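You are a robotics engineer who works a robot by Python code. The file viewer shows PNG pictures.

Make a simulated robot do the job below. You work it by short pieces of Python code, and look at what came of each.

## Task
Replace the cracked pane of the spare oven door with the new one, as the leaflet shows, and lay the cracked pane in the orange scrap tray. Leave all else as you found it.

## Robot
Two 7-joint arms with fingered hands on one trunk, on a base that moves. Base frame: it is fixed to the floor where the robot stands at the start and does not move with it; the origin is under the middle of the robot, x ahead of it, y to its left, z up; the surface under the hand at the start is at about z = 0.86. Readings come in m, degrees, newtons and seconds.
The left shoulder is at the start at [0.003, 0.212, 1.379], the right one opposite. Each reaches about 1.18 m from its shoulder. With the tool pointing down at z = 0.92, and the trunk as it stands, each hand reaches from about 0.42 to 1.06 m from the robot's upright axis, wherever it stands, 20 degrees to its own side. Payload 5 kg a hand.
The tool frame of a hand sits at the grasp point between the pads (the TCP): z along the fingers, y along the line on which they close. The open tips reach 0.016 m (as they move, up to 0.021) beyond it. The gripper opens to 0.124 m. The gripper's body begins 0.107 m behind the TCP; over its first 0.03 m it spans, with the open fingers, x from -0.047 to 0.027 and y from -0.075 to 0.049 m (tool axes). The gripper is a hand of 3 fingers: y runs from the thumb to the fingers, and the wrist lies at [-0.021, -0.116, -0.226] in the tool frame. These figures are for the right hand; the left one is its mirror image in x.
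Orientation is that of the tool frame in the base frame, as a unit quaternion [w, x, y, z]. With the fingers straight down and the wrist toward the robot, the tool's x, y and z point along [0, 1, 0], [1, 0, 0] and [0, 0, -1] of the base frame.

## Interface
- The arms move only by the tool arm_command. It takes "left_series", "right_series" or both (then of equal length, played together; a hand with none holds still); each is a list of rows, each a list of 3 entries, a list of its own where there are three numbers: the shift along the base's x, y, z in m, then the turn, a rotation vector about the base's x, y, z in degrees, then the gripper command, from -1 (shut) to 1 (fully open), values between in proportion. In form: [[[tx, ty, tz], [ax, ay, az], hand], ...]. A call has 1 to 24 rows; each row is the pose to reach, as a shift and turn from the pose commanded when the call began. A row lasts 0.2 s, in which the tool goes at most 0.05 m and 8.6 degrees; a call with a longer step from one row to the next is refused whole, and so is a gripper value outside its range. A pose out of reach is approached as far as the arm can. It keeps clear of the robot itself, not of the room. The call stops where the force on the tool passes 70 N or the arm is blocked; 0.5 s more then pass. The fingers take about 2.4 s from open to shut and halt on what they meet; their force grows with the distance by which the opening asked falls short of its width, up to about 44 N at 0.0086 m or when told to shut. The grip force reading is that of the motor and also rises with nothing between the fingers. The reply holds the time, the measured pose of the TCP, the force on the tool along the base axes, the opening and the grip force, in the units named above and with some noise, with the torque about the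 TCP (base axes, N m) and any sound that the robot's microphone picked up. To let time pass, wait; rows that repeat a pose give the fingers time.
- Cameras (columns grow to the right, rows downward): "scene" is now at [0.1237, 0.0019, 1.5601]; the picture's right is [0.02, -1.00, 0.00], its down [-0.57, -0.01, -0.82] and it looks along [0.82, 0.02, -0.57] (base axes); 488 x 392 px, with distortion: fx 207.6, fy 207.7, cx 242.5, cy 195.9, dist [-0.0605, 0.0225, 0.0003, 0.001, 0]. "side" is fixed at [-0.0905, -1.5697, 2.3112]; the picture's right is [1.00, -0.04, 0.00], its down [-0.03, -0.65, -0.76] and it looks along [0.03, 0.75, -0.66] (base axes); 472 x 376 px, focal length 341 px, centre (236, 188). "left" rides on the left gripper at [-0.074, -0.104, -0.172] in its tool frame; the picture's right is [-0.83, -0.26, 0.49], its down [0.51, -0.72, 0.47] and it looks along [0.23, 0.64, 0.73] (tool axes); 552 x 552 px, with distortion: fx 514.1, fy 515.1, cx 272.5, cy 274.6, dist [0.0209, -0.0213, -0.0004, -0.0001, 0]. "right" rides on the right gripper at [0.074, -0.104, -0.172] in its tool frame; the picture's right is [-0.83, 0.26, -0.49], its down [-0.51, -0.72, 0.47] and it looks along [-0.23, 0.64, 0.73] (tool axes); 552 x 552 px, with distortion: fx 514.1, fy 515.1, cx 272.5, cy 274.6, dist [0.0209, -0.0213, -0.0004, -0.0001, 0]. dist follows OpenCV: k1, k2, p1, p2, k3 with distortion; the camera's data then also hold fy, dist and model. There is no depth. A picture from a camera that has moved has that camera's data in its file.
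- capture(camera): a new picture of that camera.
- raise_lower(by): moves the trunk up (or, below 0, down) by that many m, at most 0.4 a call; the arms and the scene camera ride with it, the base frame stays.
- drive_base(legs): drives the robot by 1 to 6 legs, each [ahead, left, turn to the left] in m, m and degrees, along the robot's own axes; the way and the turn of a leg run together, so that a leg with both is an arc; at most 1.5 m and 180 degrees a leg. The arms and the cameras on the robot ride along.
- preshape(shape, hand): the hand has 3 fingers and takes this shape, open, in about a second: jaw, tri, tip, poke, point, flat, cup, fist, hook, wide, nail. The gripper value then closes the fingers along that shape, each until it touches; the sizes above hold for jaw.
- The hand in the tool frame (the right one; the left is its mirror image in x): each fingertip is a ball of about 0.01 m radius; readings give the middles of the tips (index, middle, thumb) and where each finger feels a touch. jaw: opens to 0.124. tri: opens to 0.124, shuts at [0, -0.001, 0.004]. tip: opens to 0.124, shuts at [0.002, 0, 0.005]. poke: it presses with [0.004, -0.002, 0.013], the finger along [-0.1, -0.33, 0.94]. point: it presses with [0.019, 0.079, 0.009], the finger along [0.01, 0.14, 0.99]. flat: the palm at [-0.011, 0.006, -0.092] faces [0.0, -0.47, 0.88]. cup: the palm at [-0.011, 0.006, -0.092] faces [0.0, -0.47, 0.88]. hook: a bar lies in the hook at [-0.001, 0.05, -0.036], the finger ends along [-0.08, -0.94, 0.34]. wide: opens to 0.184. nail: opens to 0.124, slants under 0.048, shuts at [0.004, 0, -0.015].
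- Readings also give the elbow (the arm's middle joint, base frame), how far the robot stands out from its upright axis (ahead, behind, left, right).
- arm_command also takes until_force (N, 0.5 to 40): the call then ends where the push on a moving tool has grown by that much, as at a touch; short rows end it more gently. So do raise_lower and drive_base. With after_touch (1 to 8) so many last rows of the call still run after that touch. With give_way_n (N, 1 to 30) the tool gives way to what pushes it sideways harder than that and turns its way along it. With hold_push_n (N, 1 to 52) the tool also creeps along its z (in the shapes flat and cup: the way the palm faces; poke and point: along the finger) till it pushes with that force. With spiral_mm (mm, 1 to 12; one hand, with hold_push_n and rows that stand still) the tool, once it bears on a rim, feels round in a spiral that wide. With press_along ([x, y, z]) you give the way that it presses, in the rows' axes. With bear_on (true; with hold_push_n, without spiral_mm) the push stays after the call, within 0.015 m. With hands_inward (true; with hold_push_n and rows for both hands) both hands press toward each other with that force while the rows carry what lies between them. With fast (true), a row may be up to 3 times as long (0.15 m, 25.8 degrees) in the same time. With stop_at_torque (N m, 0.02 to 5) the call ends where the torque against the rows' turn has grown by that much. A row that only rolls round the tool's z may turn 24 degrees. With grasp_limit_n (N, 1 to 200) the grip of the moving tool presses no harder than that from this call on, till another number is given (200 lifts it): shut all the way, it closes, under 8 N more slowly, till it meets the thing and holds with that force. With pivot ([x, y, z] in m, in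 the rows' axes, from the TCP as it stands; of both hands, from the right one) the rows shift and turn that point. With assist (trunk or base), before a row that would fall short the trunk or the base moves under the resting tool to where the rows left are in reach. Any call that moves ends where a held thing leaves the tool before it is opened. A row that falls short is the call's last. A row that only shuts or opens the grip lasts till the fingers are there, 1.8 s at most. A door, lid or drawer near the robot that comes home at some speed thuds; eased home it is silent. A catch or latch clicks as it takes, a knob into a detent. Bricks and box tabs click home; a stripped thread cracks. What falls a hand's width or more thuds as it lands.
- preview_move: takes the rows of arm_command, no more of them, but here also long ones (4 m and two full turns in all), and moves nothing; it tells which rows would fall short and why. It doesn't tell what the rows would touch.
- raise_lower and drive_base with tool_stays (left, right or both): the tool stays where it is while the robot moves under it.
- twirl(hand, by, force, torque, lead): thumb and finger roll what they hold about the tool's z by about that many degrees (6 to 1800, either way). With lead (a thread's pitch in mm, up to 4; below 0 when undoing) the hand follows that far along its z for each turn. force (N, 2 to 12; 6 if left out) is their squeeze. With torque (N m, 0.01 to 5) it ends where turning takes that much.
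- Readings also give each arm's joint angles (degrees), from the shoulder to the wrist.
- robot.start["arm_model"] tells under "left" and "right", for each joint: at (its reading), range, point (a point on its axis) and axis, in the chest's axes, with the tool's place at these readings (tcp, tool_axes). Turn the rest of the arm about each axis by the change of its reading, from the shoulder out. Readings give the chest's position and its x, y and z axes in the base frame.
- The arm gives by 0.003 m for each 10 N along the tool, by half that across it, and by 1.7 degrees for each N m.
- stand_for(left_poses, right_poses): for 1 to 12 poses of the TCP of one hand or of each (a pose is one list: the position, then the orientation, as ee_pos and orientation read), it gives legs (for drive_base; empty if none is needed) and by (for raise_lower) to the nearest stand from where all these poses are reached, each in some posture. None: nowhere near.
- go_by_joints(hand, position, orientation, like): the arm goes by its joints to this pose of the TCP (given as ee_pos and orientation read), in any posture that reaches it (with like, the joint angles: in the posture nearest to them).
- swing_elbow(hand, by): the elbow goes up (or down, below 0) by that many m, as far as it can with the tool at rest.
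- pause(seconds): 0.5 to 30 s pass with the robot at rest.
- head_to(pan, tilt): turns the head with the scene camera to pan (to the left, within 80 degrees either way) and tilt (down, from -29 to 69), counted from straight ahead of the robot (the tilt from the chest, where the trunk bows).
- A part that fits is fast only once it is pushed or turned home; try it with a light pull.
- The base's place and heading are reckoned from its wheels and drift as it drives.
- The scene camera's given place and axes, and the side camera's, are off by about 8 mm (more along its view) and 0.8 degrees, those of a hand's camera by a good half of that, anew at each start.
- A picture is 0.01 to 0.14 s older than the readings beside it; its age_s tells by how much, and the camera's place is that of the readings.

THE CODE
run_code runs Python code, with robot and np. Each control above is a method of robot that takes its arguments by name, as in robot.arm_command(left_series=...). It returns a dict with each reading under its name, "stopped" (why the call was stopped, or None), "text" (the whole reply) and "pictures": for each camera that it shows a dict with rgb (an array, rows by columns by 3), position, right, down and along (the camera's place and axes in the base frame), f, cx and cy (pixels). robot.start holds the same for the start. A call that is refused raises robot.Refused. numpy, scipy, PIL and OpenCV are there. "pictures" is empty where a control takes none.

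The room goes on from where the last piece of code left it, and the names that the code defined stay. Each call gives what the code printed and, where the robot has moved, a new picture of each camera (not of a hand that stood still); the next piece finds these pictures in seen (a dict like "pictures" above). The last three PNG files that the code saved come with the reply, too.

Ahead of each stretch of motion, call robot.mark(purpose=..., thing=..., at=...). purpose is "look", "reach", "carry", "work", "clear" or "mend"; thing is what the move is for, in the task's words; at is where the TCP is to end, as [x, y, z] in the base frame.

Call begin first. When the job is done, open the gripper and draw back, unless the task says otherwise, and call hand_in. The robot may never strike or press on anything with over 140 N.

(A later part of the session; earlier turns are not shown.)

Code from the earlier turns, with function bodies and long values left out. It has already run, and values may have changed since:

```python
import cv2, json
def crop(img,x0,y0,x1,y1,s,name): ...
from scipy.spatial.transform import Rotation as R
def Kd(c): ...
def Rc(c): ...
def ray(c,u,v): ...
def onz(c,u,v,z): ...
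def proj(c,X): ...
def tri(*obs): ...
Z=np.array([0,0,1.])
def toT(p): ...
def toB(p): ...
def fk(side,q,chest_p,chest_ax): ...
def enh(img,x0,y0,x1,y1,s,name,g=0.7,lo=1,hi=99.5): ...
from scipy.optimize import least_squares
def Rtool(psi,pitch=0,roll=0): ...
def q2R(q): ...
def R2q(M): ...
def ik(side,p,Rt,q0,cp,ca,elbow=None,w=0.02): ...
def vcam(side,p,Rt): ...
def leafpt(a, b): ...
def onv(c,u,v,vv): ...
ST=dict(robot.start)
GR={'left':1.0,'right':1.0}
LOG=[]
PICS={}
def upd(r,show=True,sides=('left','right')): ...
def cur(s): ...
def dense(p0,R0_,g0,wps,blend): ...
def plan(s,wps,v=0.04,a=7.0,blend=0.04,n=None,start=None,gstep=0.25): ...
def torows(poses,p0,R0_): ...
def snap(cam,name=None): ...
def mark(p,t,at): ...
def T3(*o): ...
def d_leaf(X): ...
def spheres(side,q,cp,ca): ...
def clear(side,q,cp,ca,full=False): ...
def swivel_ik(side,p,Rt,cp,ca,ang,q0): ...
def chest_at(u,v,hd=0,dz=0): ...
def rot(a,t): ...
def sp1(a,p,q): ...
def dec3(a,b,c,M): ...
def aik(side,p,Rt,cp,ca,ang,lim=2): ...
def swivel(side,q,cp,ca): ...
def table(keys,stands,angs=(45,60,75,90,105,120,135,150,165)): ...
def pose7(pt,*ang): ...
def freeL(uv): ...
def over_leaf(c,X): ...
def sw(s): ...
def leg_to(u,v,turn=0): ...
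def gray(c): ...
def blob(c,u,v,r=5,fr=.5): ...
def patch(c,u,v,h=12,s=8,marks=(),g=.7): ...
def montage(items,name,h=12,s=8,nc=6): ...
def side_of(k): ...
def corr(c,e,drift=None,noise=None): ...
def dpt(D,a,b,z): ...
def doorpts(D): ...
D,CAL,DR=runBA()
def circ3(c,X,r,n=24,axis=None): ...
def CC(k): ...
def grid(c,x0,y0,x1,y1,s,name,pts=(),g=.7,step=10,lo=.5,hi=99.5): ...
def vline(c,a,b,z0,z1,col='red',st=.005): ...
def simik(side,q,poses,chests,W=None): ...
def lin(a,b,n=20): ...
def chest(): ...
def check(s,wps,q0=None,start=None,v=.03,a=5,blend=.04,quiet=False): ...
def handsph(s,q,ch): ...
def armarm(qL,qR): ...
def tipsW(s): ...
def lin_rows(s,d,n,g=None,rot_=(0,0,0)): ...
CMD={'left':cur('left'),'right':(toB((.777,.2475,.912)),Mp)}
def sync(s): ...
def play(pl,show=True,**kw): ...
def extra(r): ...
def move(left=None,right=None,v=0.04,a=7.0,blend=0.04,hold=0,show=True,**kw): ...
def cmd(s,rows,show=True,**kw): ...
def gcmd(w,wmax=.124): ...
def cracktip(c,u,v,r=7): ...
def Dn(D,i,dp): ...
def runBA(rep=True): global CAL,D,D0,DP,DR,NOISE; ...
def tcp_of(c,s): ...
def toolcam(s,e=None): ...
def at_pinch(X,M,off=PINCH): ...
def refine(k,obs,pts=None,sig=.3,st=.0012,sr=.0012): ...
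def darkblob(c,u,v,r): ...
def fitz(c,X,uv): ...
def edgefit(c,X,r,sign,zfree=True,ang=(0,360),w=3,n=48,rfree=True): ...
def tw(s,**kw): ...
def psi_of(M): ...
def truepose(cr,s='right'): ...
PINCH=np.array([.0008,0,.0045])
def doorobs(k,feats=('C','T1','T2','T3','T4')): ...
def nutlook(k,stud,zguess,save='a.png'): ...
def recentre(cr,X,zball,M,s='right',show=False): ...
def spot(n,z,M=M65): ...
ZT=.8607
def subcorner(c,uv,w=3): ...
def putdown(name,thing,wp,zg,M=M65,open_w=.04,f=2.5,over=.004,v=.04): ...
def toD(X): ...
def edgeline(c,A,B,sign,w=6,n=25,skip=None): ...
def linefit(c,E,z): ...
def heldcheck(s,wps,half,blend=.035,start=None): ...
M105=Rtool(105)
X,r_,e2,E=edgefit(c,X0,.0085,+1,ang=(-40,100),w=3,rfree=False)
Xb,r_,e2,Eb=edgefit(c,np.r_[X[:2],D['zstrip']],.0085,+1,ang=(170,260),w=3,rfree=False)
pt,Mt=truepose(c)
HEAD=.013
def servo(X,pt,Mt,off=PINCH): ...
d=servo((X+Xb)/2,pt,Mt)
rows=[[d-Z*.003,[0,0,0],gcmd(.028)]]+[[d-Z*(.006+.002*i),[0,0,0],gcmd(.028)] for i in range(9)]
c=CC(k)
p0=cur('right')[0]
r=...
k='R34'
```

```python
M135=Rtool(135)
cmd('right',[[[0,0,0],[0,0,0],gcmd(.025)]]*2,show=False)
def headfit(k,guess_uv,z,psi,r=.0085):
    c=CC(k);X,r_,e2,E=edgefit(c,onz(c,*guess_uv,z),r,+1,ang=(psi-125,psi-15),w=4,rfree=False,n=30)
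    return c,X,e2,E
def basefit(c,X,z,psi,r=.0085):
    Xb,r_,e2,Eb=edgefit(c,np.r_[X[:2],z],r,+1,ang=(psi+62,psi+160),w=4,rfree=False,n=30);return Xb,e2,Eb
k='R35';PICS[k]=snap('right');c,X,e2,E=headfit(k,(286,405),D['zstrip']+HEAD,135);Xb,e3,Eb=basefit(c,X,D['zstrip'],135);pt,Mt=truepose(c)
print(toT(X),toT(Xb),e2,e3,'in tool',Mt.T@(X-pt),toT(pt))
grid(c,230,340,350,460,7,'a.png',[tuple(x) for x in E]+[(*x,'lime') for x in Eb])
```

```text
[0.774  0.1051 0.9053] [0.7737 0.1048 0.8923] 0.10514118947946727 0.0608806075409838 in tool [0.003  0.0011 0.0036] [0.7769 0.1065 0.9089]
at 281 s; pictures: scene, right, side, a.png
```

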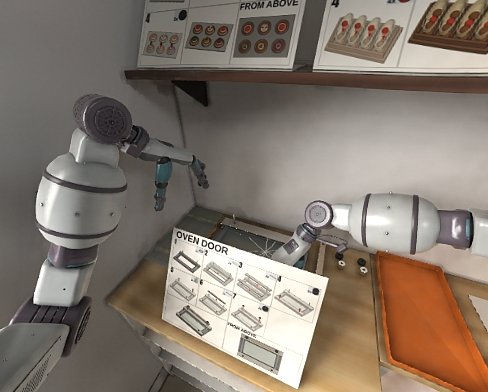

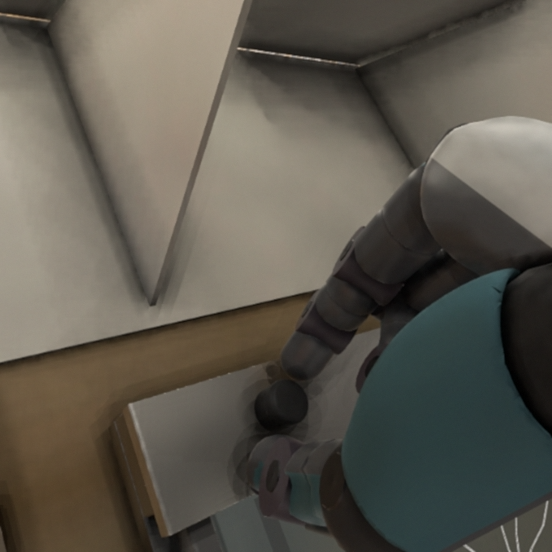

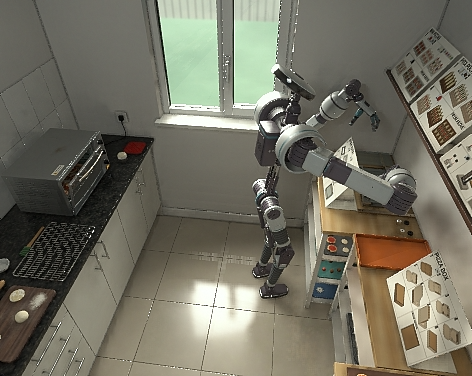

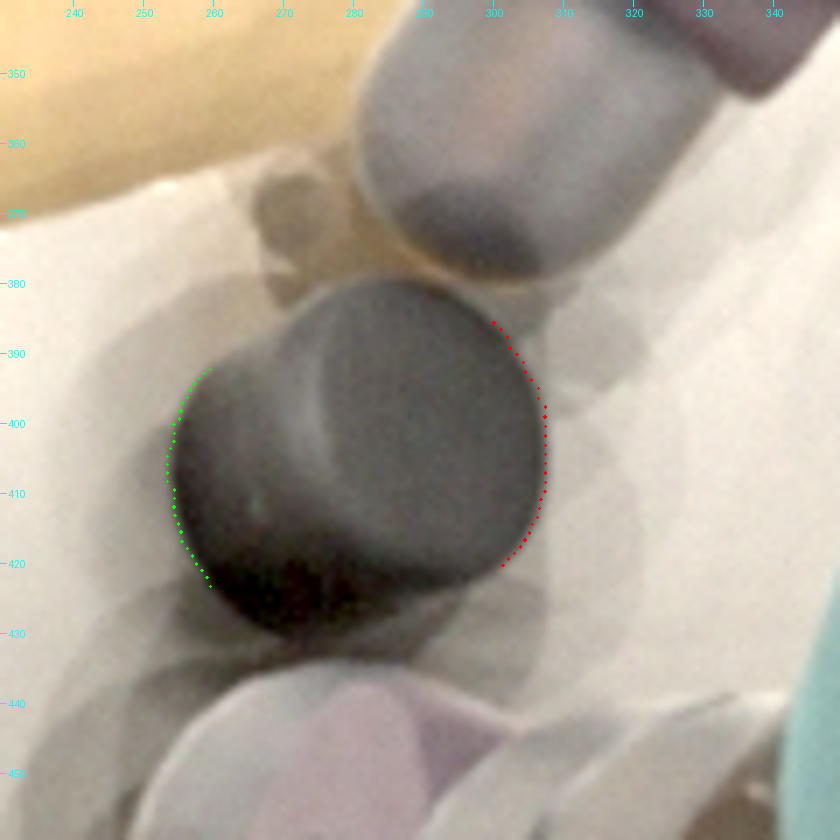

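```python
d=servo((X+Xb)/2,pt,Mt,np.array([.001,0]));cmd('right',[[d-Z*.0005,[0,0,0],GR['right']]],show=False)
r=tw('right',by=-720,force=8);GR['right']=gcmd(ST['right_grip_width']+.003)
k='R36';PICS[k]=snap('right')
def ecc(k0,k1,box):
    x0,y0,x1,y1=box;a=gray(PICS[k0]).astype(np.float32);b=gray(PICS[k1]).astype(np.float32)
    W=np.array([[1,0,x0],[0,1,y0]],np.float32);t=a[y0:y1,x0:x1]
    m=cv2.matchTemplate(b[max(0,y0-20):y1+20,max(0,x0-20):x1+20],t,cv2.TM_CCOEFF_NORMED);j,i=np.unravel_index(m.argmax(),m.shape);W[:,2]=[max(0,x0-20)+i,max(0,y0-20)+j]
    cc,W=cv2.findTransformECC(t,b,W,cv2.MOTION_TRANSLATION,(3,60,1e-5),None,3);return np.array([W[0,2]-x0,W[1,2]-y0],float),round(cc,3)
print(ecc('R35','R36',(112,385,160,430)),ecc('R35','R36',(145,505,195,550)),ecc('R35','R36',(250,392,312,425)))
montage([(k,PICS[k],290,405) for k in('R35','R36')],'a.png',h=45,s=6,nc=2)
```

```text
t 308.5 stopped: None {}
  right T [0.7744 0.1032 0.9093] F [0.2 0.4 0.3] w 0.0113 gf 0.1 q [83.3, 48.0, -101.4, 101.0, 114.0, -55.1, -74.9] elb [ 0.753 -0.361  1.292]
  extra {'left_mean force': [-0.03, 0.13, -0.01], 'right_mean force': [-1.95, 2.43, 1.12], 'fingers rolled': -440.0, 'strokes': 12}
  tips [[0.0095, 0.0163, 0.005], [-0.0124, -0.004, -0.0619], [-0.0076, -0.0181, 0.0036]]
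(array([10.1687,  3.6861]), 0.994) (array([10.2418,  3.498 ]), 0.98) (array([7.9014, 2.7012]), 0.926)
at 309 s; pictures: scene, right, side, a.png
```

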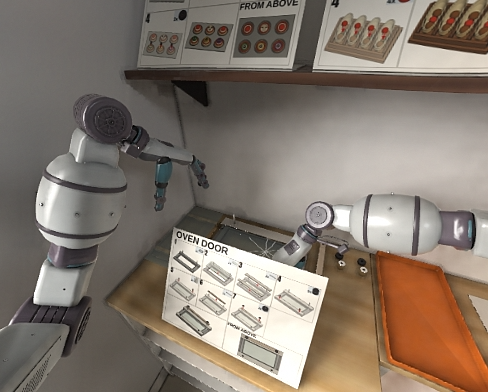

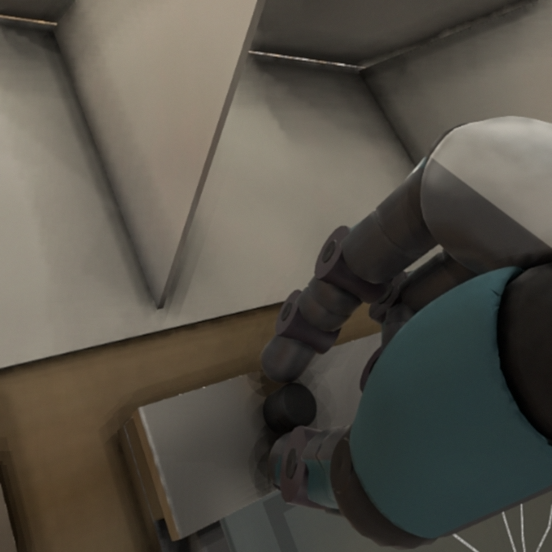

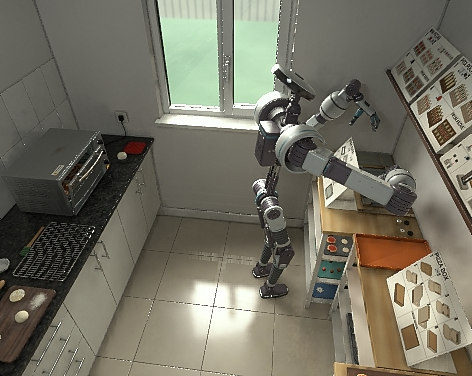

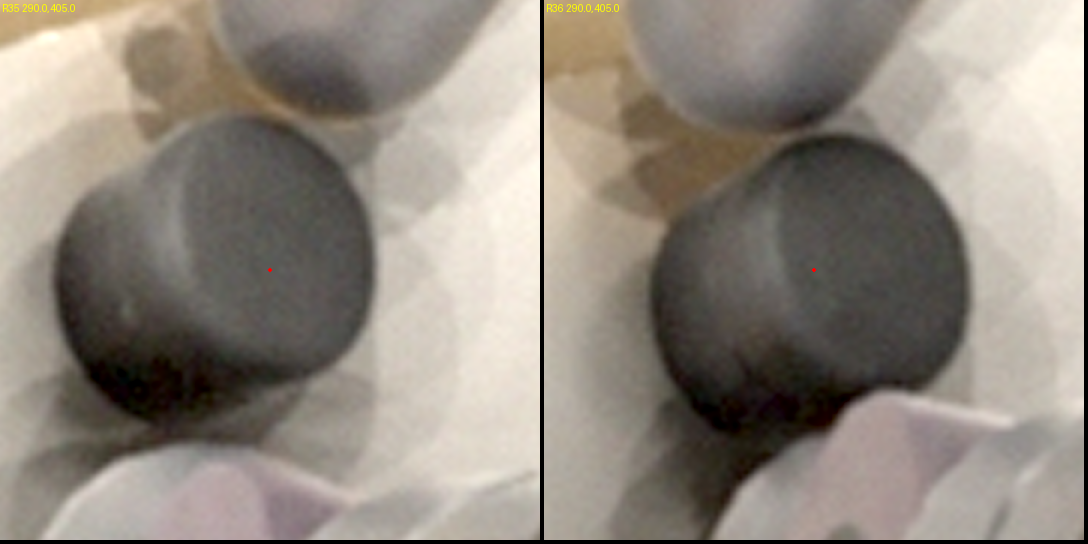

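```python
def corner(c,X,dA,dB,L=.02,w=4,s0=.003):
    "intersection of two fitted edges that leave X along dA and dB"
    ls=[]
    for d in(dA,dB):
        E=edgeline(c,X+d*s0,X+d*L,0,w=w,n=14);vx,vy,x,y=cv2.fitLine(E.astype(np.float32),cv2.DIST_HUBER,.3,.01,.01).ravel();ls.append((np.array([x,y]),np.array([vx,vy])))
    t=np.linalg.solve(np.c_[ls[0][1],-ls[1][1]],ls[1][0]-ls[0][0]);return tuple(map(float,ls[0][0]+t[0]*ls[0][1]))
DU=dpt(D,1,0,0)-dpt(D,0,0,0);DV=dpt(D,0,1,0)-dpt(D,0,0,0)
it=[]
for k,o,g in(('R35',dict(fRf=(129.8,404),fRb=(166.8,536.3)),(289,403)),('R36',dict(fRf=(140,407.7),fRb=(177,539.8)),(297,406))):
    cr,x,e=refine(k,o,sig=.15);X,r_,e2,E=edgefit(cr,onz(cr,*g,D['zstrip']+HEAD),.0085,+1,ang=(10,120),w=3,rfree=False,n=30);Xb,e3,Eb=basefit(cr,X,D['zstrip'],135)
    print(k,e,toD(X),toD(Xb));it+=[(k,cr,*uv) for uv in o.values()]
montage(it,'a.png',h=10,s=10,nc=4)
```

```text
R35 1.3840086547842532 [-0.2023 -0.1384  0.9053] [-0.2027 -0.139   0.8923]
R36 1.5682403454226803 [-0.2024 -0.1381  0.9053] [-0.2028 -0.1388  0.8923]
at 309 s; pictures: a.png
```

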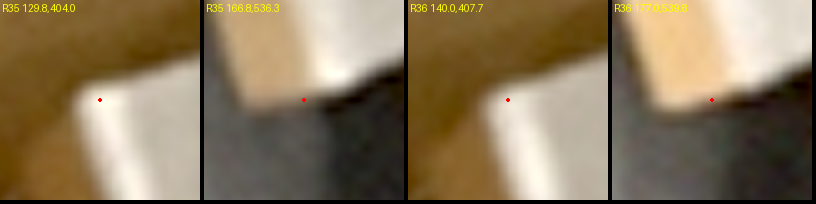

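```python
def pause(t=.6,s='right'):
    r=upd(robot.pause(seconds=t),show=False);print('  mean F',toT(r[s+'_mean force']).round(2),'torque',r[s+'_wrist_torque']);return r
mark('work','thumb screw',cur('right')[0])
r=cmd('right',[[-Z*.0005,[0,0,0],-1]]*3,grasp_limit_n=25);print(r['right_fingertips'],r['right_wrist_torque'])
r=cmd('right',lin_rows('right',Z*.004,4),until_force=6);print(r['right_fingertips'])
k='R37';PICS[k]=snap('right');montage([(k,PICS[k],290,405) for k in('R36','R37')],'a.png',h=45,s=6,nc=2)
print(ecc('R36','R37',(122,388,170,433)))
```

```text
t 310.3 stopped: None {}
  right T [0.7738 0.1033 0.9094] F [-1.5 -0.4  0.2] w 0.0121 gf 24.8 q [83.2, 48.0, -101.4, 101.0, 114.0, -55.1, -74.9] elb [ 0.753 -0.361  1.292]
  extra {'left_mean force': [0.14, -0.1, -0.13], 'right_mean force': [-1.94, -0.65, 0.34], 'right_touch': [[0.0006, 0.01, 0.005], None, [-0.0003, -0.0075, 0.0046]]}
[[0.0028, 0.0153, 0.0044], [-0.0126, -0.0039, -0.0691], [-0.0013, -0.0163, 0.0024]] [0.03, 0.0, 0.0]
t 311.3 stopped: None {}
  right T [0.7754 0.1042 0.9108] F [-1.8 -0.9 -4.3] w 0.0118 gf 24.3 q [83.3, 48.1, -101.4, 101.2, 113.9, -55.2, -74.8] elb [ 0.755 -0.36   1.291]
  extra {'right_touch': [[0.001, 0.0104, 0.0059], None, [-0.001, -0.0064, 0.0055]]}
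[[0.0028, 0.0153, 0.0044], [-0.0124, -0.0031, -0.0706], [-0.0007, -0.0145, 0.0027]]
(array([0.044 , 1.4177]), 0.998)
at 311 s; pictures: scene, side, a.png
```

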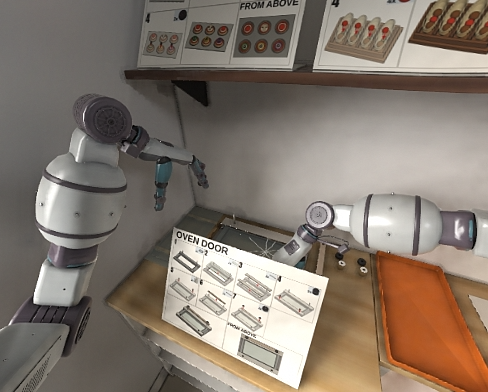

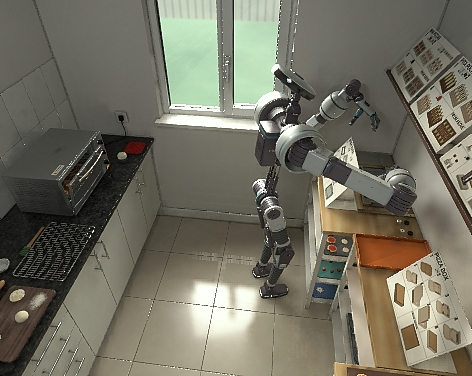

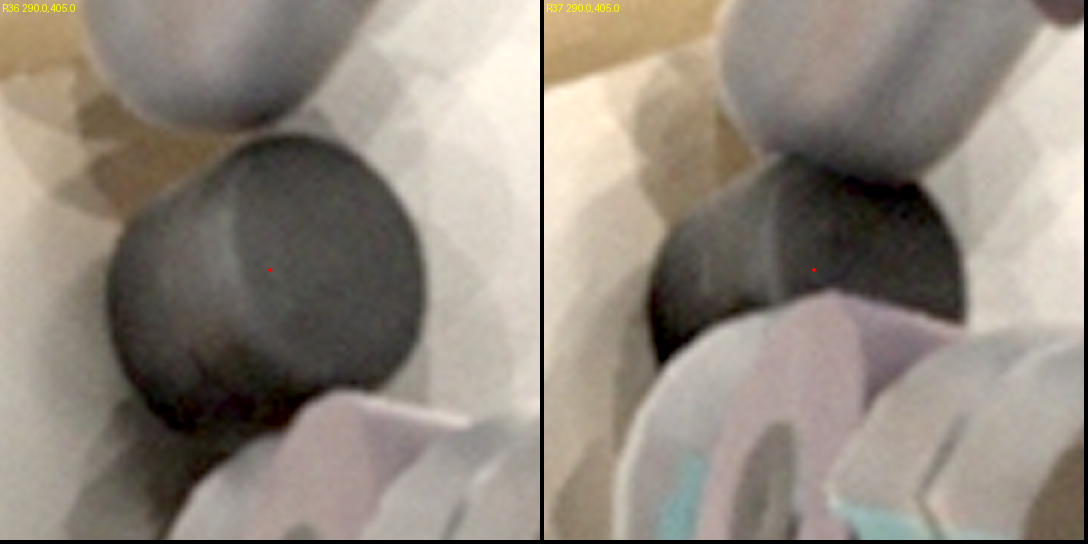

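```python
def wturn(deg,step=12,g=None,dz=0,piv=(.001,0),**kw):
    n=max(1,int(np.ceil(abs(deg)/step)));M=CMD['right'][1];pv=M@np.array([piv[0],piv[1],0]);g=GR['right'] if g is None else g
    rows=[]
    for i in range(n):
        a=deg*(i+1)/n;rows.append([pv-R.from_euler('z',a,degrees=True).apply(pv)+Z*dz*(i+1)/n,[0,0,a],g])
    return cmd('right',rows,show=False,**kw)
def rep(tag):
    print(tag,'psi %.0f'%psi_of(cur('right')[1]),toT(ST['right_ee_pos']),'F',toT(ST['right_force']).round(1),'Tz',ST['right_wrist_torque'][2],'w',ST['right_grip_width'],ST['stopped'] or '',[v for k,v in LOG[-1].items() if 'sound' in k or 'leant' in k])
p0=cur('right')[0]
q,e=check('right',[(p0,Rtool(180))],start=(p0,M135));q,e=check('right',[(p0,Rtool(95))],start=e,q0=q)
cmd('right',[[-Z*.0042,[0,0,0],-1]],show=False);rep('down')
r=wturn(40,stop_at_torque=.8);rep('turn')
for i in range(2):
    if ST['stopped']: break
    cmd('right',[[[0,0,0],[0,0,0],gcmd(.026)]],show=False);rep('open')
    wturn(-80,step=20);rep('back')
    cmd('right',[[[0,0,0],[0,0,0],-1]],show=False,grasp_limit_n=25);rep('shut')
    wturn(80,step=16,stop_at_torque=.8);rep('turn')
cmd('right',[[[0,0,0],[0,0,0],gcmd(.026)]],show=False);wturn(-40,step=20);rep('back')
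k='R38';PICS[k]=snap('right');montage([(k,PICS[k],290,405) for k in('R35','R38')],'a.png',h=45,s=6,nc=2)
def headrise(k,g):
    s1=ecc('R35',k,(112,385,160,430))[0];s2=ecc('R35',k,(145,505,195,550))[0]
    cr,x,e=refine(k,dict(fRf=tuple(np.array((129.8,404))+s1),fRb=tuple(np.array((166.8,536.3))+s2)),sig=.15)
    X,r_,e2,E=edgefit(cr,onz(cr,*g,D['zstrip']+HEAD),.0085,+1,ang=(10,120),w=5,rfree=False,n=30)
    z,res=fitz(cr,dpt(D,-.2023,-.1384,.9053),proj(cr,X)[0]);pt,Mt=truepose(cr);print(k,'top',round(z,4),res.round(1),'e',round(e2,2),'in tool',Mt.T@(dpt(D,-.2023,-.1384,z)-pt));return cr,z
cr,zt=headrise('R38',(296,403))
```

```text
check right {'leaf': (0.091, 'palm'), 'rear': (0.082, 'wrist'), 'left': (0.453, 'wrist'), 'shelf': (0.129, 'upper')} margin [85.0, 60.0, 45.0, 44.0, 47.0, 34.0, 62.0] swivel 97 q [85.0, 37.0, -102.0, 92.0, 116.0, -81.0, -110.0]
check right {'leaf': (0.028, 'cam'), 'rear': (0.082, 'wrist'), 'left': (0.458, 'wrist'), 'shelf': (0.12, 'upper')} margin [83.0, 61.0, 38.0, 31.0, 47.0, 35.0, 64.0] swivel 102 q [87.0, 54.0, -109.0, 113.0, 85.0, -31.0, -18.0]
down psi 135 [0.7738 0.1049 0.9173] F [-2.3 -1.  20.4] Tz -0.05 w 0.0091  []
turn psi 164 [0.779  0.1019 0.916 ] F [ 0.3 -1.1  0.5] Tz 0.01 w 0.0082 stopped in row 4 (right hand): the held thing left the tool; the commanded pose is now the measured one []
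back psi 124 [0.7774 0.1014 0.9165] F [-0.8  0.4  3.3] Tz 0.01 w 0.0231  []
R38 top 0.9331 [-3.1 -5.8] e 0.13 in tool [-0.0072  0.0198  0.0255]
at 316 s; pictures: scene, right, side, a.png
```

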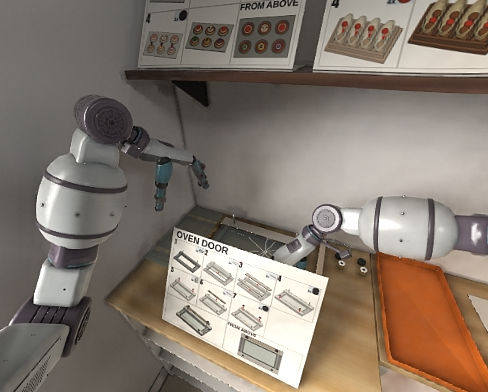

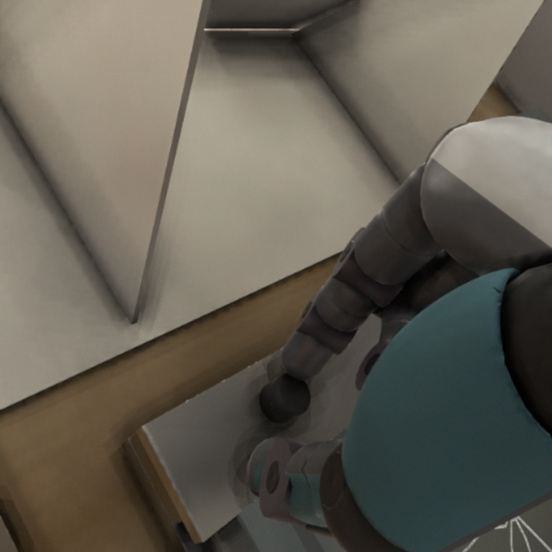

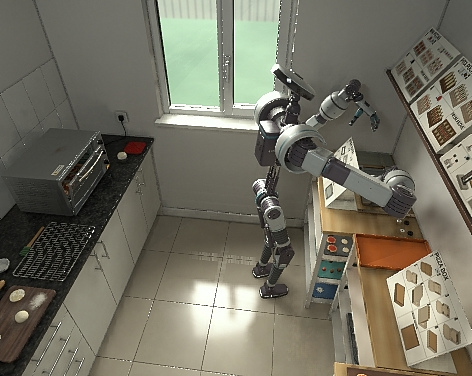

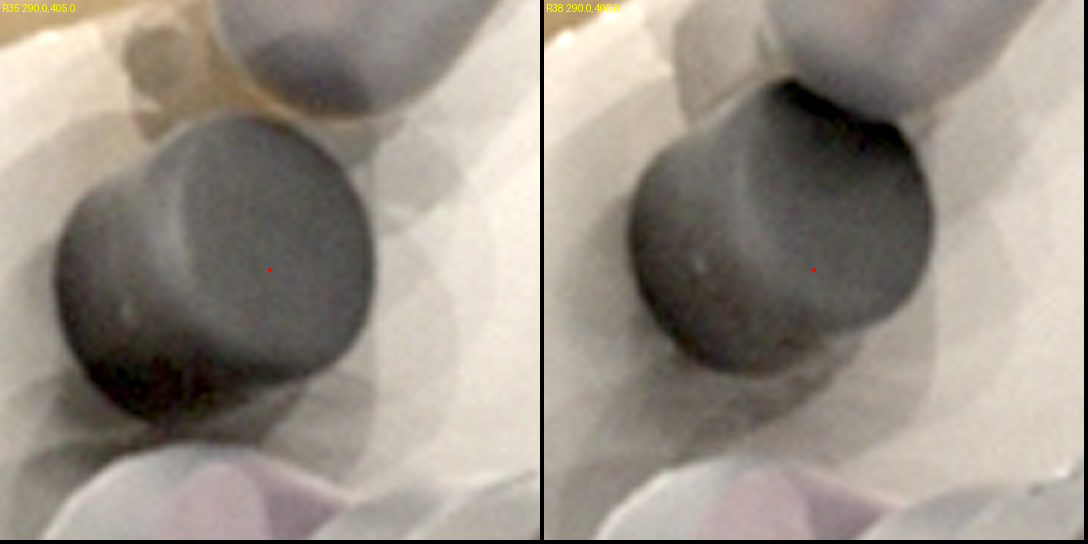

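```python
M120=Rtool(120);scR=dpt(D,-.2025,-.1387,D['zstrip'])
sync('right');p0=CMD['right'][0];mark('mend','thumb screw',scR+Z*.02)
move(right=[(np.r_[scR[:2],.93],M120)],show=False)
r=upd(robot.preshape(shape='nail',hand='right'),show=False);GR['right']=1;print(r['right_fingertips'])
move(right=[(np.r_[scR[:2],.905]-M120@np.array([.003,0,0]),M120,gcmd(.029))],v=.004,hold=2);print(ST['right_fingertips'])
k='R39';PICS[k]=snap('right');c=CC(k);pts=[(*x,'yellow') for t in tipsW('right') for x in circ3(c,t,.0095)]
for z,r_ in((0,.0085),(.013,.0085)):pts+=circ3(c,scR+Z*z,r_,axis=Z)
grid(c,200,280,400,500,5,'a.png',pts)
```

```text
[[0.0003, 0.0645, 0.0051], [-0.0131, -0.0046, -0.0573], [0.0004, -0.0717, 0.002]]
t 321.2 stopped: None {}
  right T [0.7746 0.1101 0.9043] F [-0.8  0.8  0.3] w 0.0288 gf 0.1 q [82.9, 50.1, -102.6, 104.3, 108.3, -45.4, -58.9] elb [ 0.746 -0.375  1.29 ]
  extra {'left_mean force': [0.29, 0.07, 0.09], 'right_mean force': [-0.22, 0.02, 0.07]}
[[0.005, 0.0224, -0.0152], [-0.0131, -0.0046, -0.0573], [0.0031, -0.0255, -0.0164]]
at 321 s; pictures: scene, right, side, a.png
```

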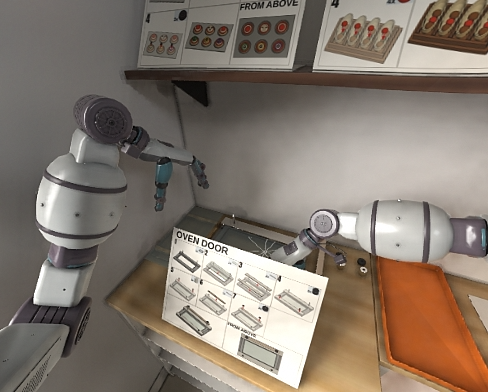

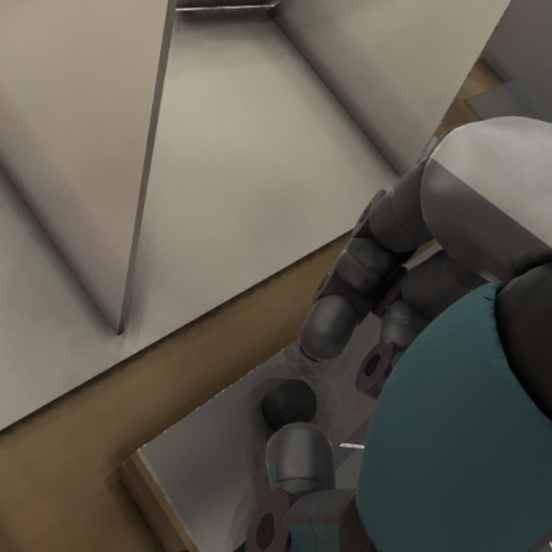

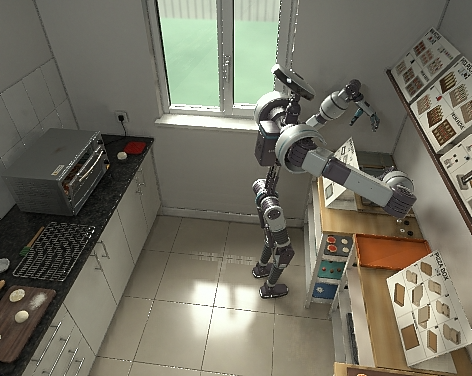

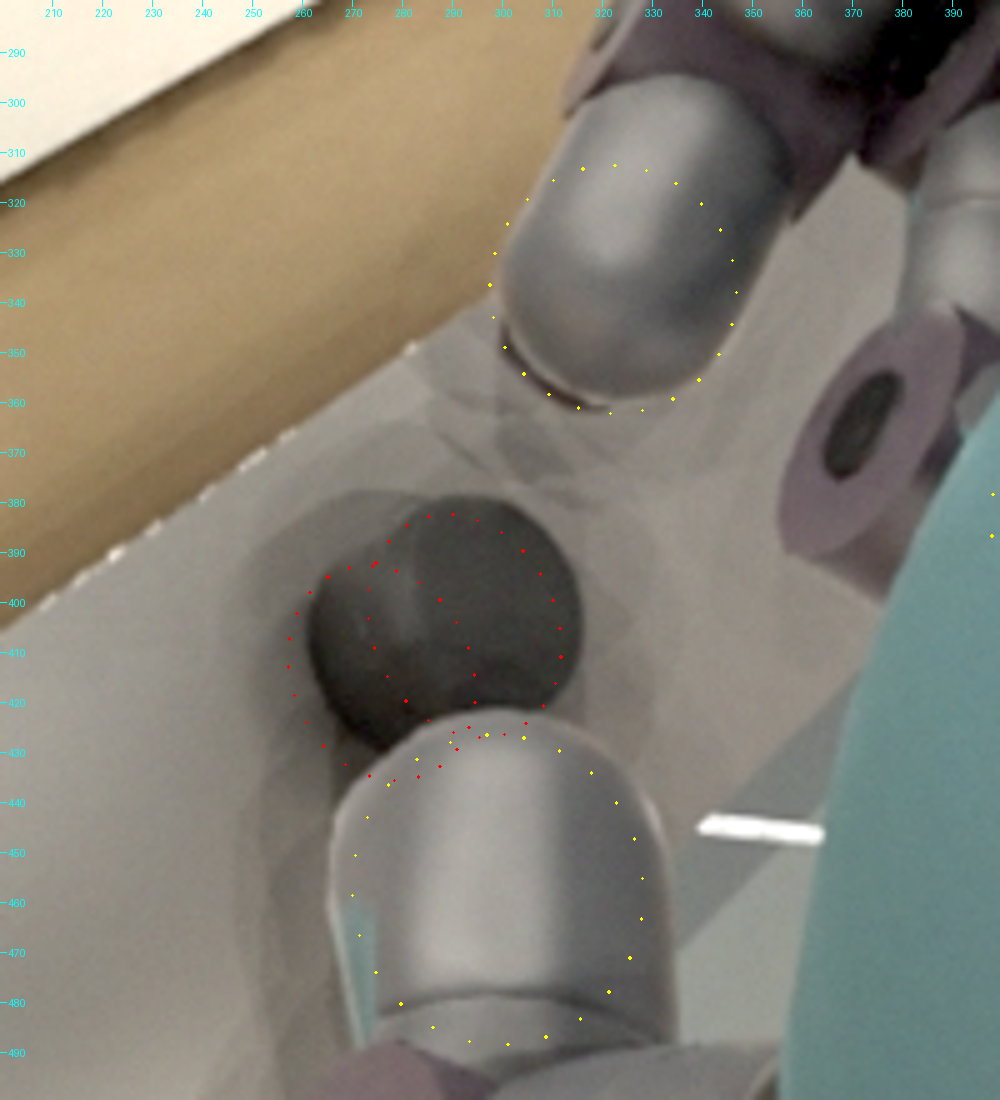

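```python
NAIL=np.array([.004,-.0015,-.0158])
X,r_,e2,E=edgefit(c,onz(c,297,400,D['zstrip']+HEAD),.0085,+1,ang=(0,110),w=4,rfree=False,n=30);pt,Mt=truepose(c);print(Mt.T@(X-pt),toT(X-scR))
d=servo((X+np.r_[scR[:2],0])/2,pt,Mt,NAIL);print(toT(d))
rows=[[d-Z*.004,[0,0,0],GR['right']]]+[[d-Z*(.008+.002*i),[0,0,0],GR['right']] for i in range(9)]
r=cmd('right',rows,until_force=2);print(ST['right_fingertips'])
k='R40';PICS[k]=snap('right');c=CC(k);pts=[(*x,'yellow') for t in tipsW('right') for x in circ3(c,t,.0095)]
for z,r_ in((0,.0085),(.013,.0085)):pts+=circ3(c,scR+Z*z,r_,axis=Z)
grid(c,200,280,400,500,5,'a.png',pts)
```

```text
[ 0.0016  0.0007 -0.0006] [-0.     0.003  0.013]
[0.001  0.0016 0.    ]
t 323.4 stopped: stopped in row 9 (right hand): the force on the tool changed by as much as was asked; the commanded pose now lies on the row's line, as far along as the tool got {}
  right T [0.777  0.1103 0.8872] F [1.1 0.2 0.5] w 0.0292 gf 0.0 q [81.3, 49.5, -102.3, 102.8, 108.0, -44.9, -60.0] elb [ 0.746 -0.377  1.28 ]
  extra {'right_touch': [[0.0088, 0.0192, -0.0051], None, None]}
[[0.0038, 0.0239, -0.0152], [-0.0131, -0.0046, -0.0573], [0.0033, -0.0248, -0.0172]]
at 323 s; pictures: scene, right, side, a.png
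```

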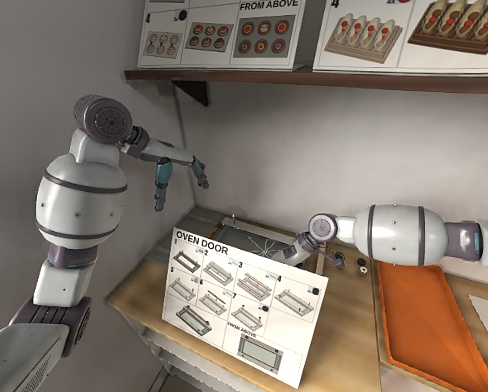

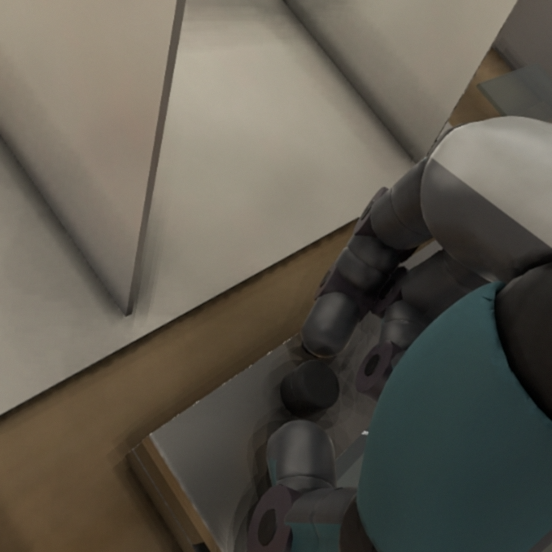

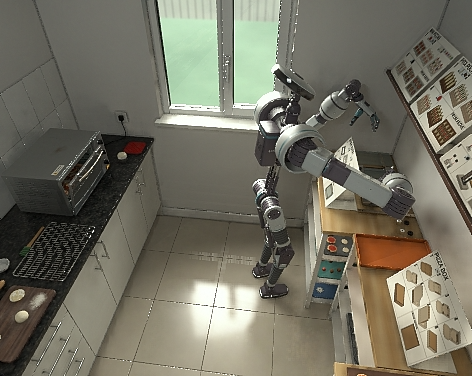

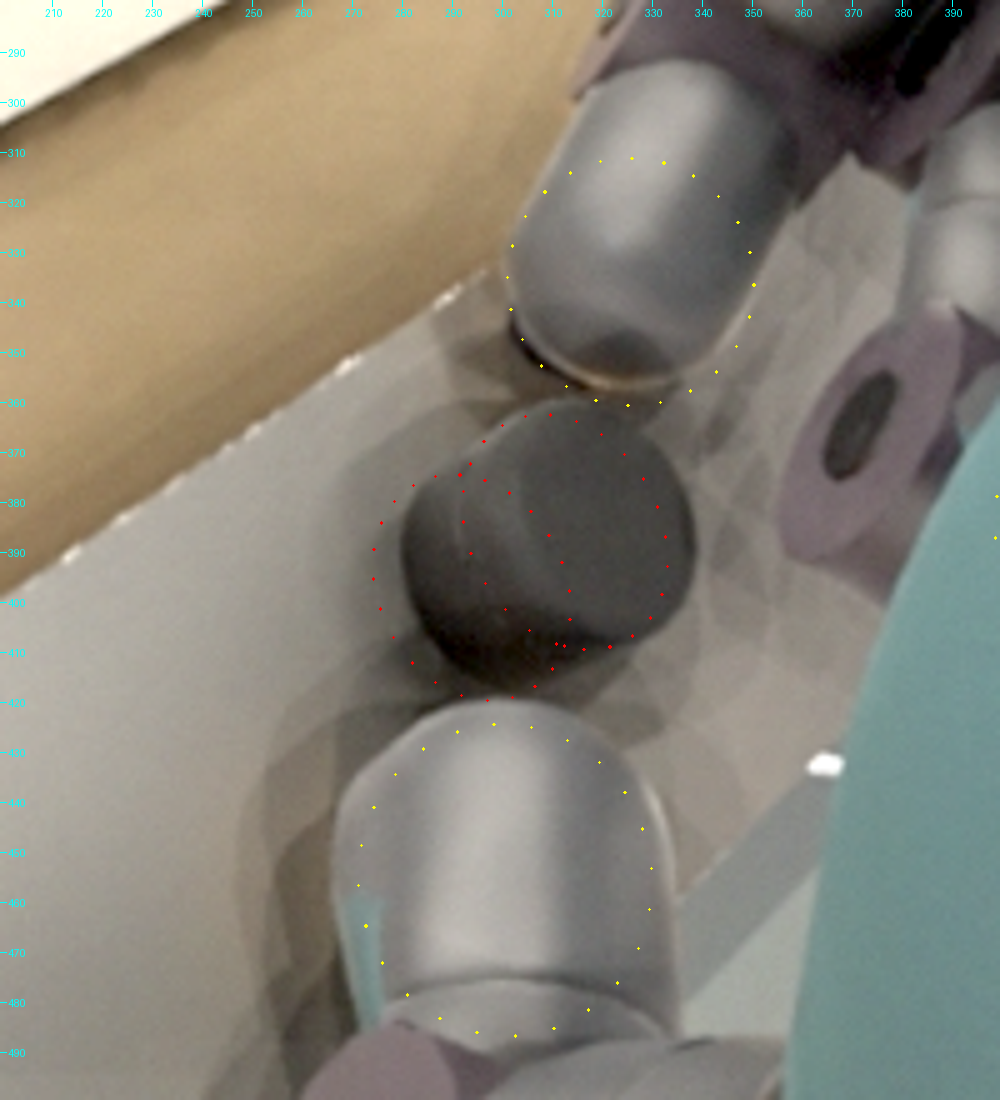

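```python
def refine_lines(k,segs,pts=None,st=.0015,sr=.0012,w=7,sig=.25,iters=2):
    "segs: (A,B,sign); pts: list of (X,uv)"
    c0=PICS[k];E=CAL[side_of(k)];x=np.zeros(6);pts=pts or []
    for it in range(iters):
        c=corr(c0,E,None,x);obs=[edgeline(c,A,B,sg,w=w if it==0 else 2.5,n=12) for A,B,sg in segs]
        def f(x):
            c=corr(c0,E,None,x);r=[]
            for (A,B,_),Ep in zip(segs,obs):
                if len(Ep)==0: continue
                n=np.cross(A-c['position'],B-c['position']);n/=np.linalg.norm(n);r+=[ray(c,*e)[1]@n*514/sig/2 for e in Ep]
            for X,uv in pts: r+=list((proj(c,X)[0]-uv)/sig)
            return np.r_[r,x[:3]/st,x[3:]/sr]
        s=least_squares(f,x,x_scale=.001,loss='soft_l1');x=s.x
    return corr(c0,E,None,x),x,np.concatenate([o for o in obs if len(o)]),float(np.median(np.abs(s.fun[:-6]))*sig*2)
zs=D['zstrip'];uf=D['uf'];hl=D['hl']
segsR=[(dpt(D,uf,-.19,zs),dpt(D,uf,-.13,zs),0),(dpt(D,uf+.003,-hl,zs),dpt(D,uf+.035,-hl,zs),0)]
it=[]
for k,psi in(('R31',105),('R33',105),('R35',135),('R36',135),('R38',124),('R39',120),('R40',120)):
    cr,x,E,e=refine_lines(k,segsR);X0=dpt(D,-.2025,-.139,zs+HEAD)
    X,r_,e2,Eh=edgefit(cr,X0,.0085,+1,ang=(psi-135,psi-55),w=7,rfree=False,n=24);print(k,(x[:3]*1000).round(1),round(e,2),toD(X),round(e2,2))
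    it.append((k,cr,225,450,[tuple(p) for p in E]+[(*p,'lime') for p in Eh]))
montage(it[:1]+it[2:],'a.png',h=115,s=1.7,nc=3)
```

```text
R31 [0.4 0.9 0.3] 0.05 [-0.2001 -0.1395  0.9053] 0.1
R33 [0.6 2.2 0.4] 0.04 [-0.1998 -0.1363  0.9053] 0.07
R35 [-0.1  1.7  0.5] 0.17 [-0.2012 -0.1392  0.9053] 0.04
R36 [-0.3  0.9  0.3] 0.18 [-0.2012 -0.1389  0.9053] 0.1
R38 [ 0.8 -0.3 -0.1] 0.23 [-0.2015 -0.1358  0.9053] 0.1
R39 [ 0.8 -2.4 -0.4] 0.23 [-0.2014 -0.1384  0.9053] 0.07
R40 [0.4 0.  0. ] 0.17 [-0.2014 -0.1359  0.9053] 0.07
at 323 s; pictures: a.png
```

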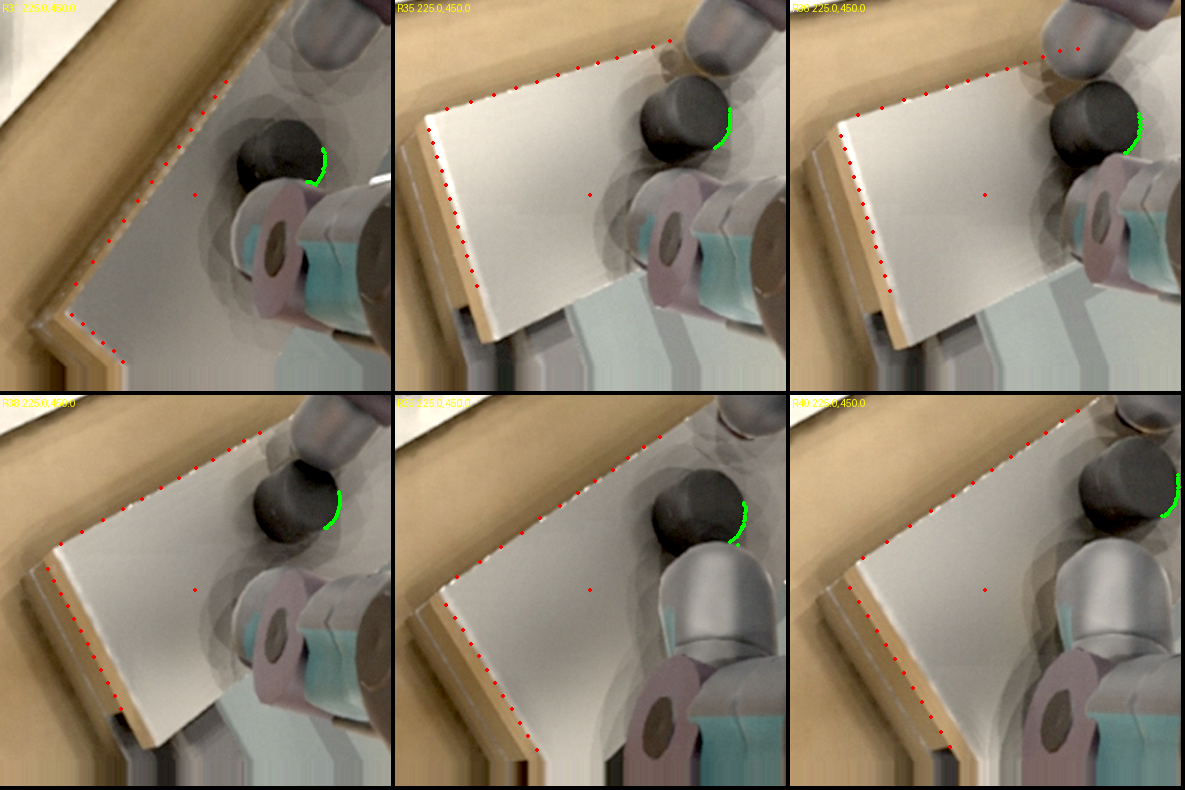

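```python
def virt(k,p,M,s='right'):
    "camera of picture k as if the TCP were exactly at p, M"
    t=toolcam(s);c=dict(PICS[k]);Rr=M@Rc(t);c.update(position=p+M@t['position'],right=Rr[:,0],down=Rr[:,1],along=Rr[:,2]);return c
def head_in_tool(k,ztool,guess,psi,r=.0085,sign=+1,ang=None):
    M=Rtool(psi);c=virt(k,np.zeros(3),M);X,r_,e2,E=edgefit(c,onz(c,*guess,-ztool),r,sign,ang=ang or (psi-140,psi-10),w=4,rfree=False,n=30);return M.T@X,e2,E
h,e2,E=head_in_tool('R40',-.0185,(317,383),120);print(h,e2)
d=M120@np.r_[(h-np.array([.0036,-.0005,0]))[:2],0];print(toT(d))
mark('work','thumb screw',cur('right')[0]+d)
cmd('right',[[d+Z*.0008,[0,0,0],GR['right']]],show=False)
r=tw('right',by=-720,force=10);GR['right']=gcmd(ST['right_grip_width']+.003)
k='R41';PICS[k]=snap('right');montage([(k,PICS[k],305,390) for k in('R40','R41')],'a.png',h=55,s=5,nc=2)
print(ecc('R40','R41',(125,420,175,470)),ecc('R40','R41',(275,365,340,410)))
```

```text
[ 0.0034  0.0005 -0.0185] 0.08995764907053852
[-0.0003  0.001   0.    ]
t 350.9 stopped: None {}
  right T [0.7766 0.1125 0.8873] F [-0.1 -0.3  0.2] w 0.0181 gf 0.0 q [81.5, 49.3, -102.5, 103.0, 107.3, -44.7, -59.1] elb [ 0.746 -0.368  1.282]
  extra {'left_mean force': [0.12, 0.0, -0.06], 'right_mean force': [-0.48, 1.03, 0.09], 'fingers rolled': -390.0, 'strokes': 12}
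  tips [[0.011, 0.0193, -0.0139], [-0.0125, -0.0039, -0.0612], [-0.0035, -0.02, -0.0169]]
(array([-3.2438,  4.5616]), 0.991) (array([-2.3842,  3.8142]), 0.886)
at 351 s; pictures: scene, right, side, a.png
```

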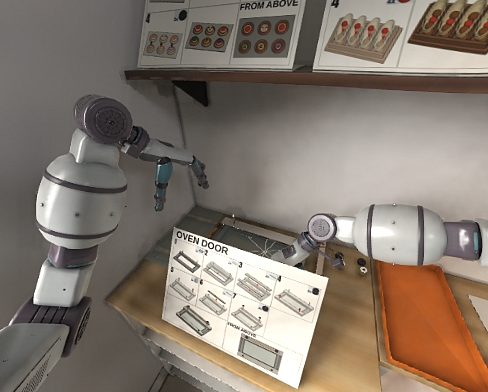

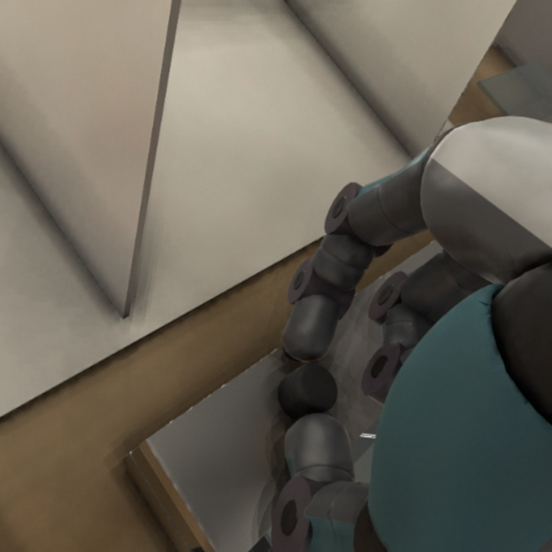

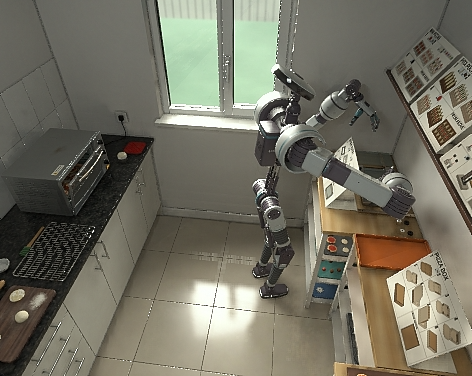

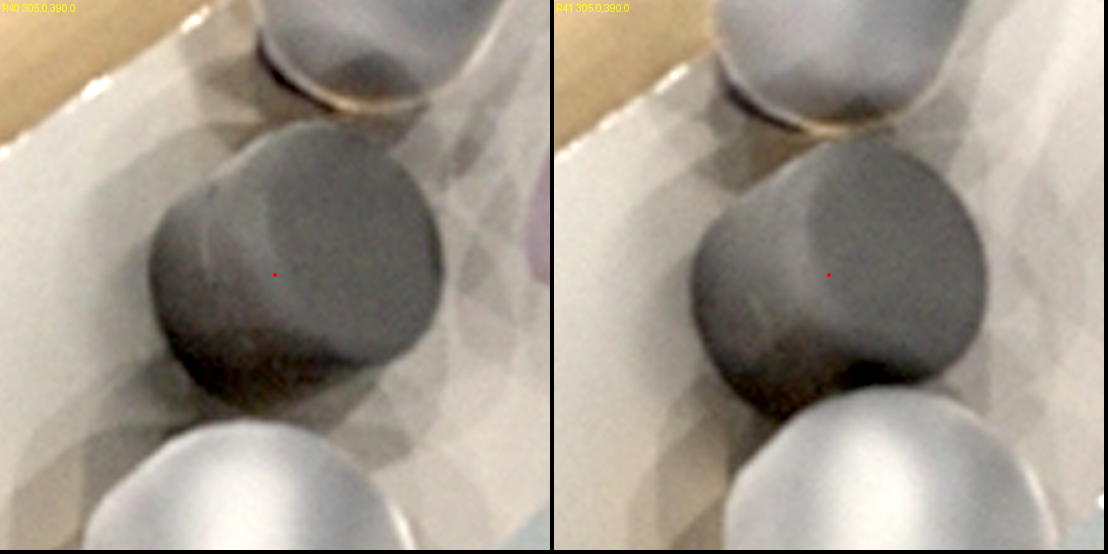

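```python
def relcam(k0,c0,k1,feats):
    "camera of k1 from patches of k0; feats: (u,v,half,z)"
    Xs=[];uv=[]
    for u,v,h,z in feats:
        s,cc=ecc(k0,k1,(u-h,v-h,u+h,v+h));Xs.append(onz(c0,u,v,z));uv.append(np.array([u,v])+s)
    Xs=np.array(Xs);uv=np.array(uv);b=dict(PICS[k1]);b.update({n:c0[n] for n in('position','right','down','along')})
    f=lambda x:np.r_[((proj(corr(b,np.zeros(6),None,x),Xs)-uv)/.1).ravel(),x[3:]/.002]
    s=least_squares(f,np.zeros(6),x_scale=.001);return corr(b,np.zeros(6),None,s.x),s.x,np.abs(s.fun[:-3]).max()*.1
c40=CC('R40');F=[(148,436,16,zs),(128,312,14,ZT+.004),(465,84,16,.885)]
c41,x,e=relcam('R40',c40,'R41',F);print(x,e)
res=[]
for c,g in((c40,(317,383)),(c41,(315,386.5))):
    X,r_,e2,E=edgefit(c,onz(c,*g,zs+HEAD),.0085,+1,ang=(-15,85),w=3,rfree=False,n=40);Xb,e3,Eb=basefit(c,X,zs,120);res.append((X,Xb));print(toD(X),toD(Xb),e2,e3)
print('rise top',fitz(c41,res[0][0],proj(c41,res[1][0])[0])[0]-res[0][0][2],'bottom',fitz(c41,res[0][1],proj(c41,res[1][1])[0])[0]-res[0][1][2])
```

```text
[-0.      0.0026 -0.0001 -0.0044  0.0028 -0.0036] 0.11263256175874403
[-0.2016 -0.1359  0.9053] [-0.2022 -0.1361  0.8923] 0.07108272948863799 0.05344309014975162
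[-0.2018 -0.1363  0.9053] [-0.2023 -0.1364  0.8923] 0.08507333918249 0.06023262478777394
rise top -0.0005530420491641763 bottom -0.00044997451996775517
at 351 s; pictures: none, as the robot has not moved
```

```python
mark('work','thumb screw',cur('right')[0]+Z*.008)
r=cmd('right',[[[0,0,0],[0,0,0],-1]]*3,grasp_limit_n=18);print(r['right_fingertips'],r['right_wrist_torque'])
PICS['R42']=snap('right')
r=cmd('right',lin_rows('right',Z*.008,8),until_force=10);print(r['right_fingertips'])
k='R43';PICS[k]=snap('right');montage([(k,PICS[k],305,390) for k in('R42','R43')],'a.png',h=55,s=5,nc=2)
print(ecc('R42','R43',(125,420,175,470)))
```

```text
t 352.4 stopped: None {}
  right T [0.7768 0.1124 0.8874] F [ 1.2 -0.5 -0.3] w 0.0115 gf 18.0 q [81.4, 49.3, -102.4, 103.0, 107.5, -44.7, -59.2] elb [ 0.744 -0.372  1.282]
  extra {'left_mean force': [0.09, 0.05, -0.25], 'right_mean force': [0.34, 0.03, 0.36], 'right_touch': [[0.0055, 0.0094, -0.0111], None, [0.0034, -0.0091, -0.0161]]}
[[0.0057, 0.015, -0.0144], [-0.0123, -0.0049, -0.0681], [0.0024, -0.0174, -0.0168]] [0.05, 0.05, 0.01]
t 354.4 stopped: None {}
  right T [0.7774 0.1131 0.8947] F [-1.1 -0.2 -4.7] w 0.008 gf 18.0 q [81.9, 49.6, -102.2, 103.4, 107.2, -45.2, -58.7] elb [ 0.747 -0.375  1.281]
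  extra {'right_touch': [[0.0045, 0.0082, -0.0081], None, [0.0042, -0.0089, -0.0087]]}
[[0.0047, 0.0154, -0.0132], [-0.0118, -0.0034, -0.0714], [0.003, -0.016, -0.0159]]
(array([-6.9914,  3.0536]), 0.985)
at 354 s; pictures: scene, right, side, a.png
```

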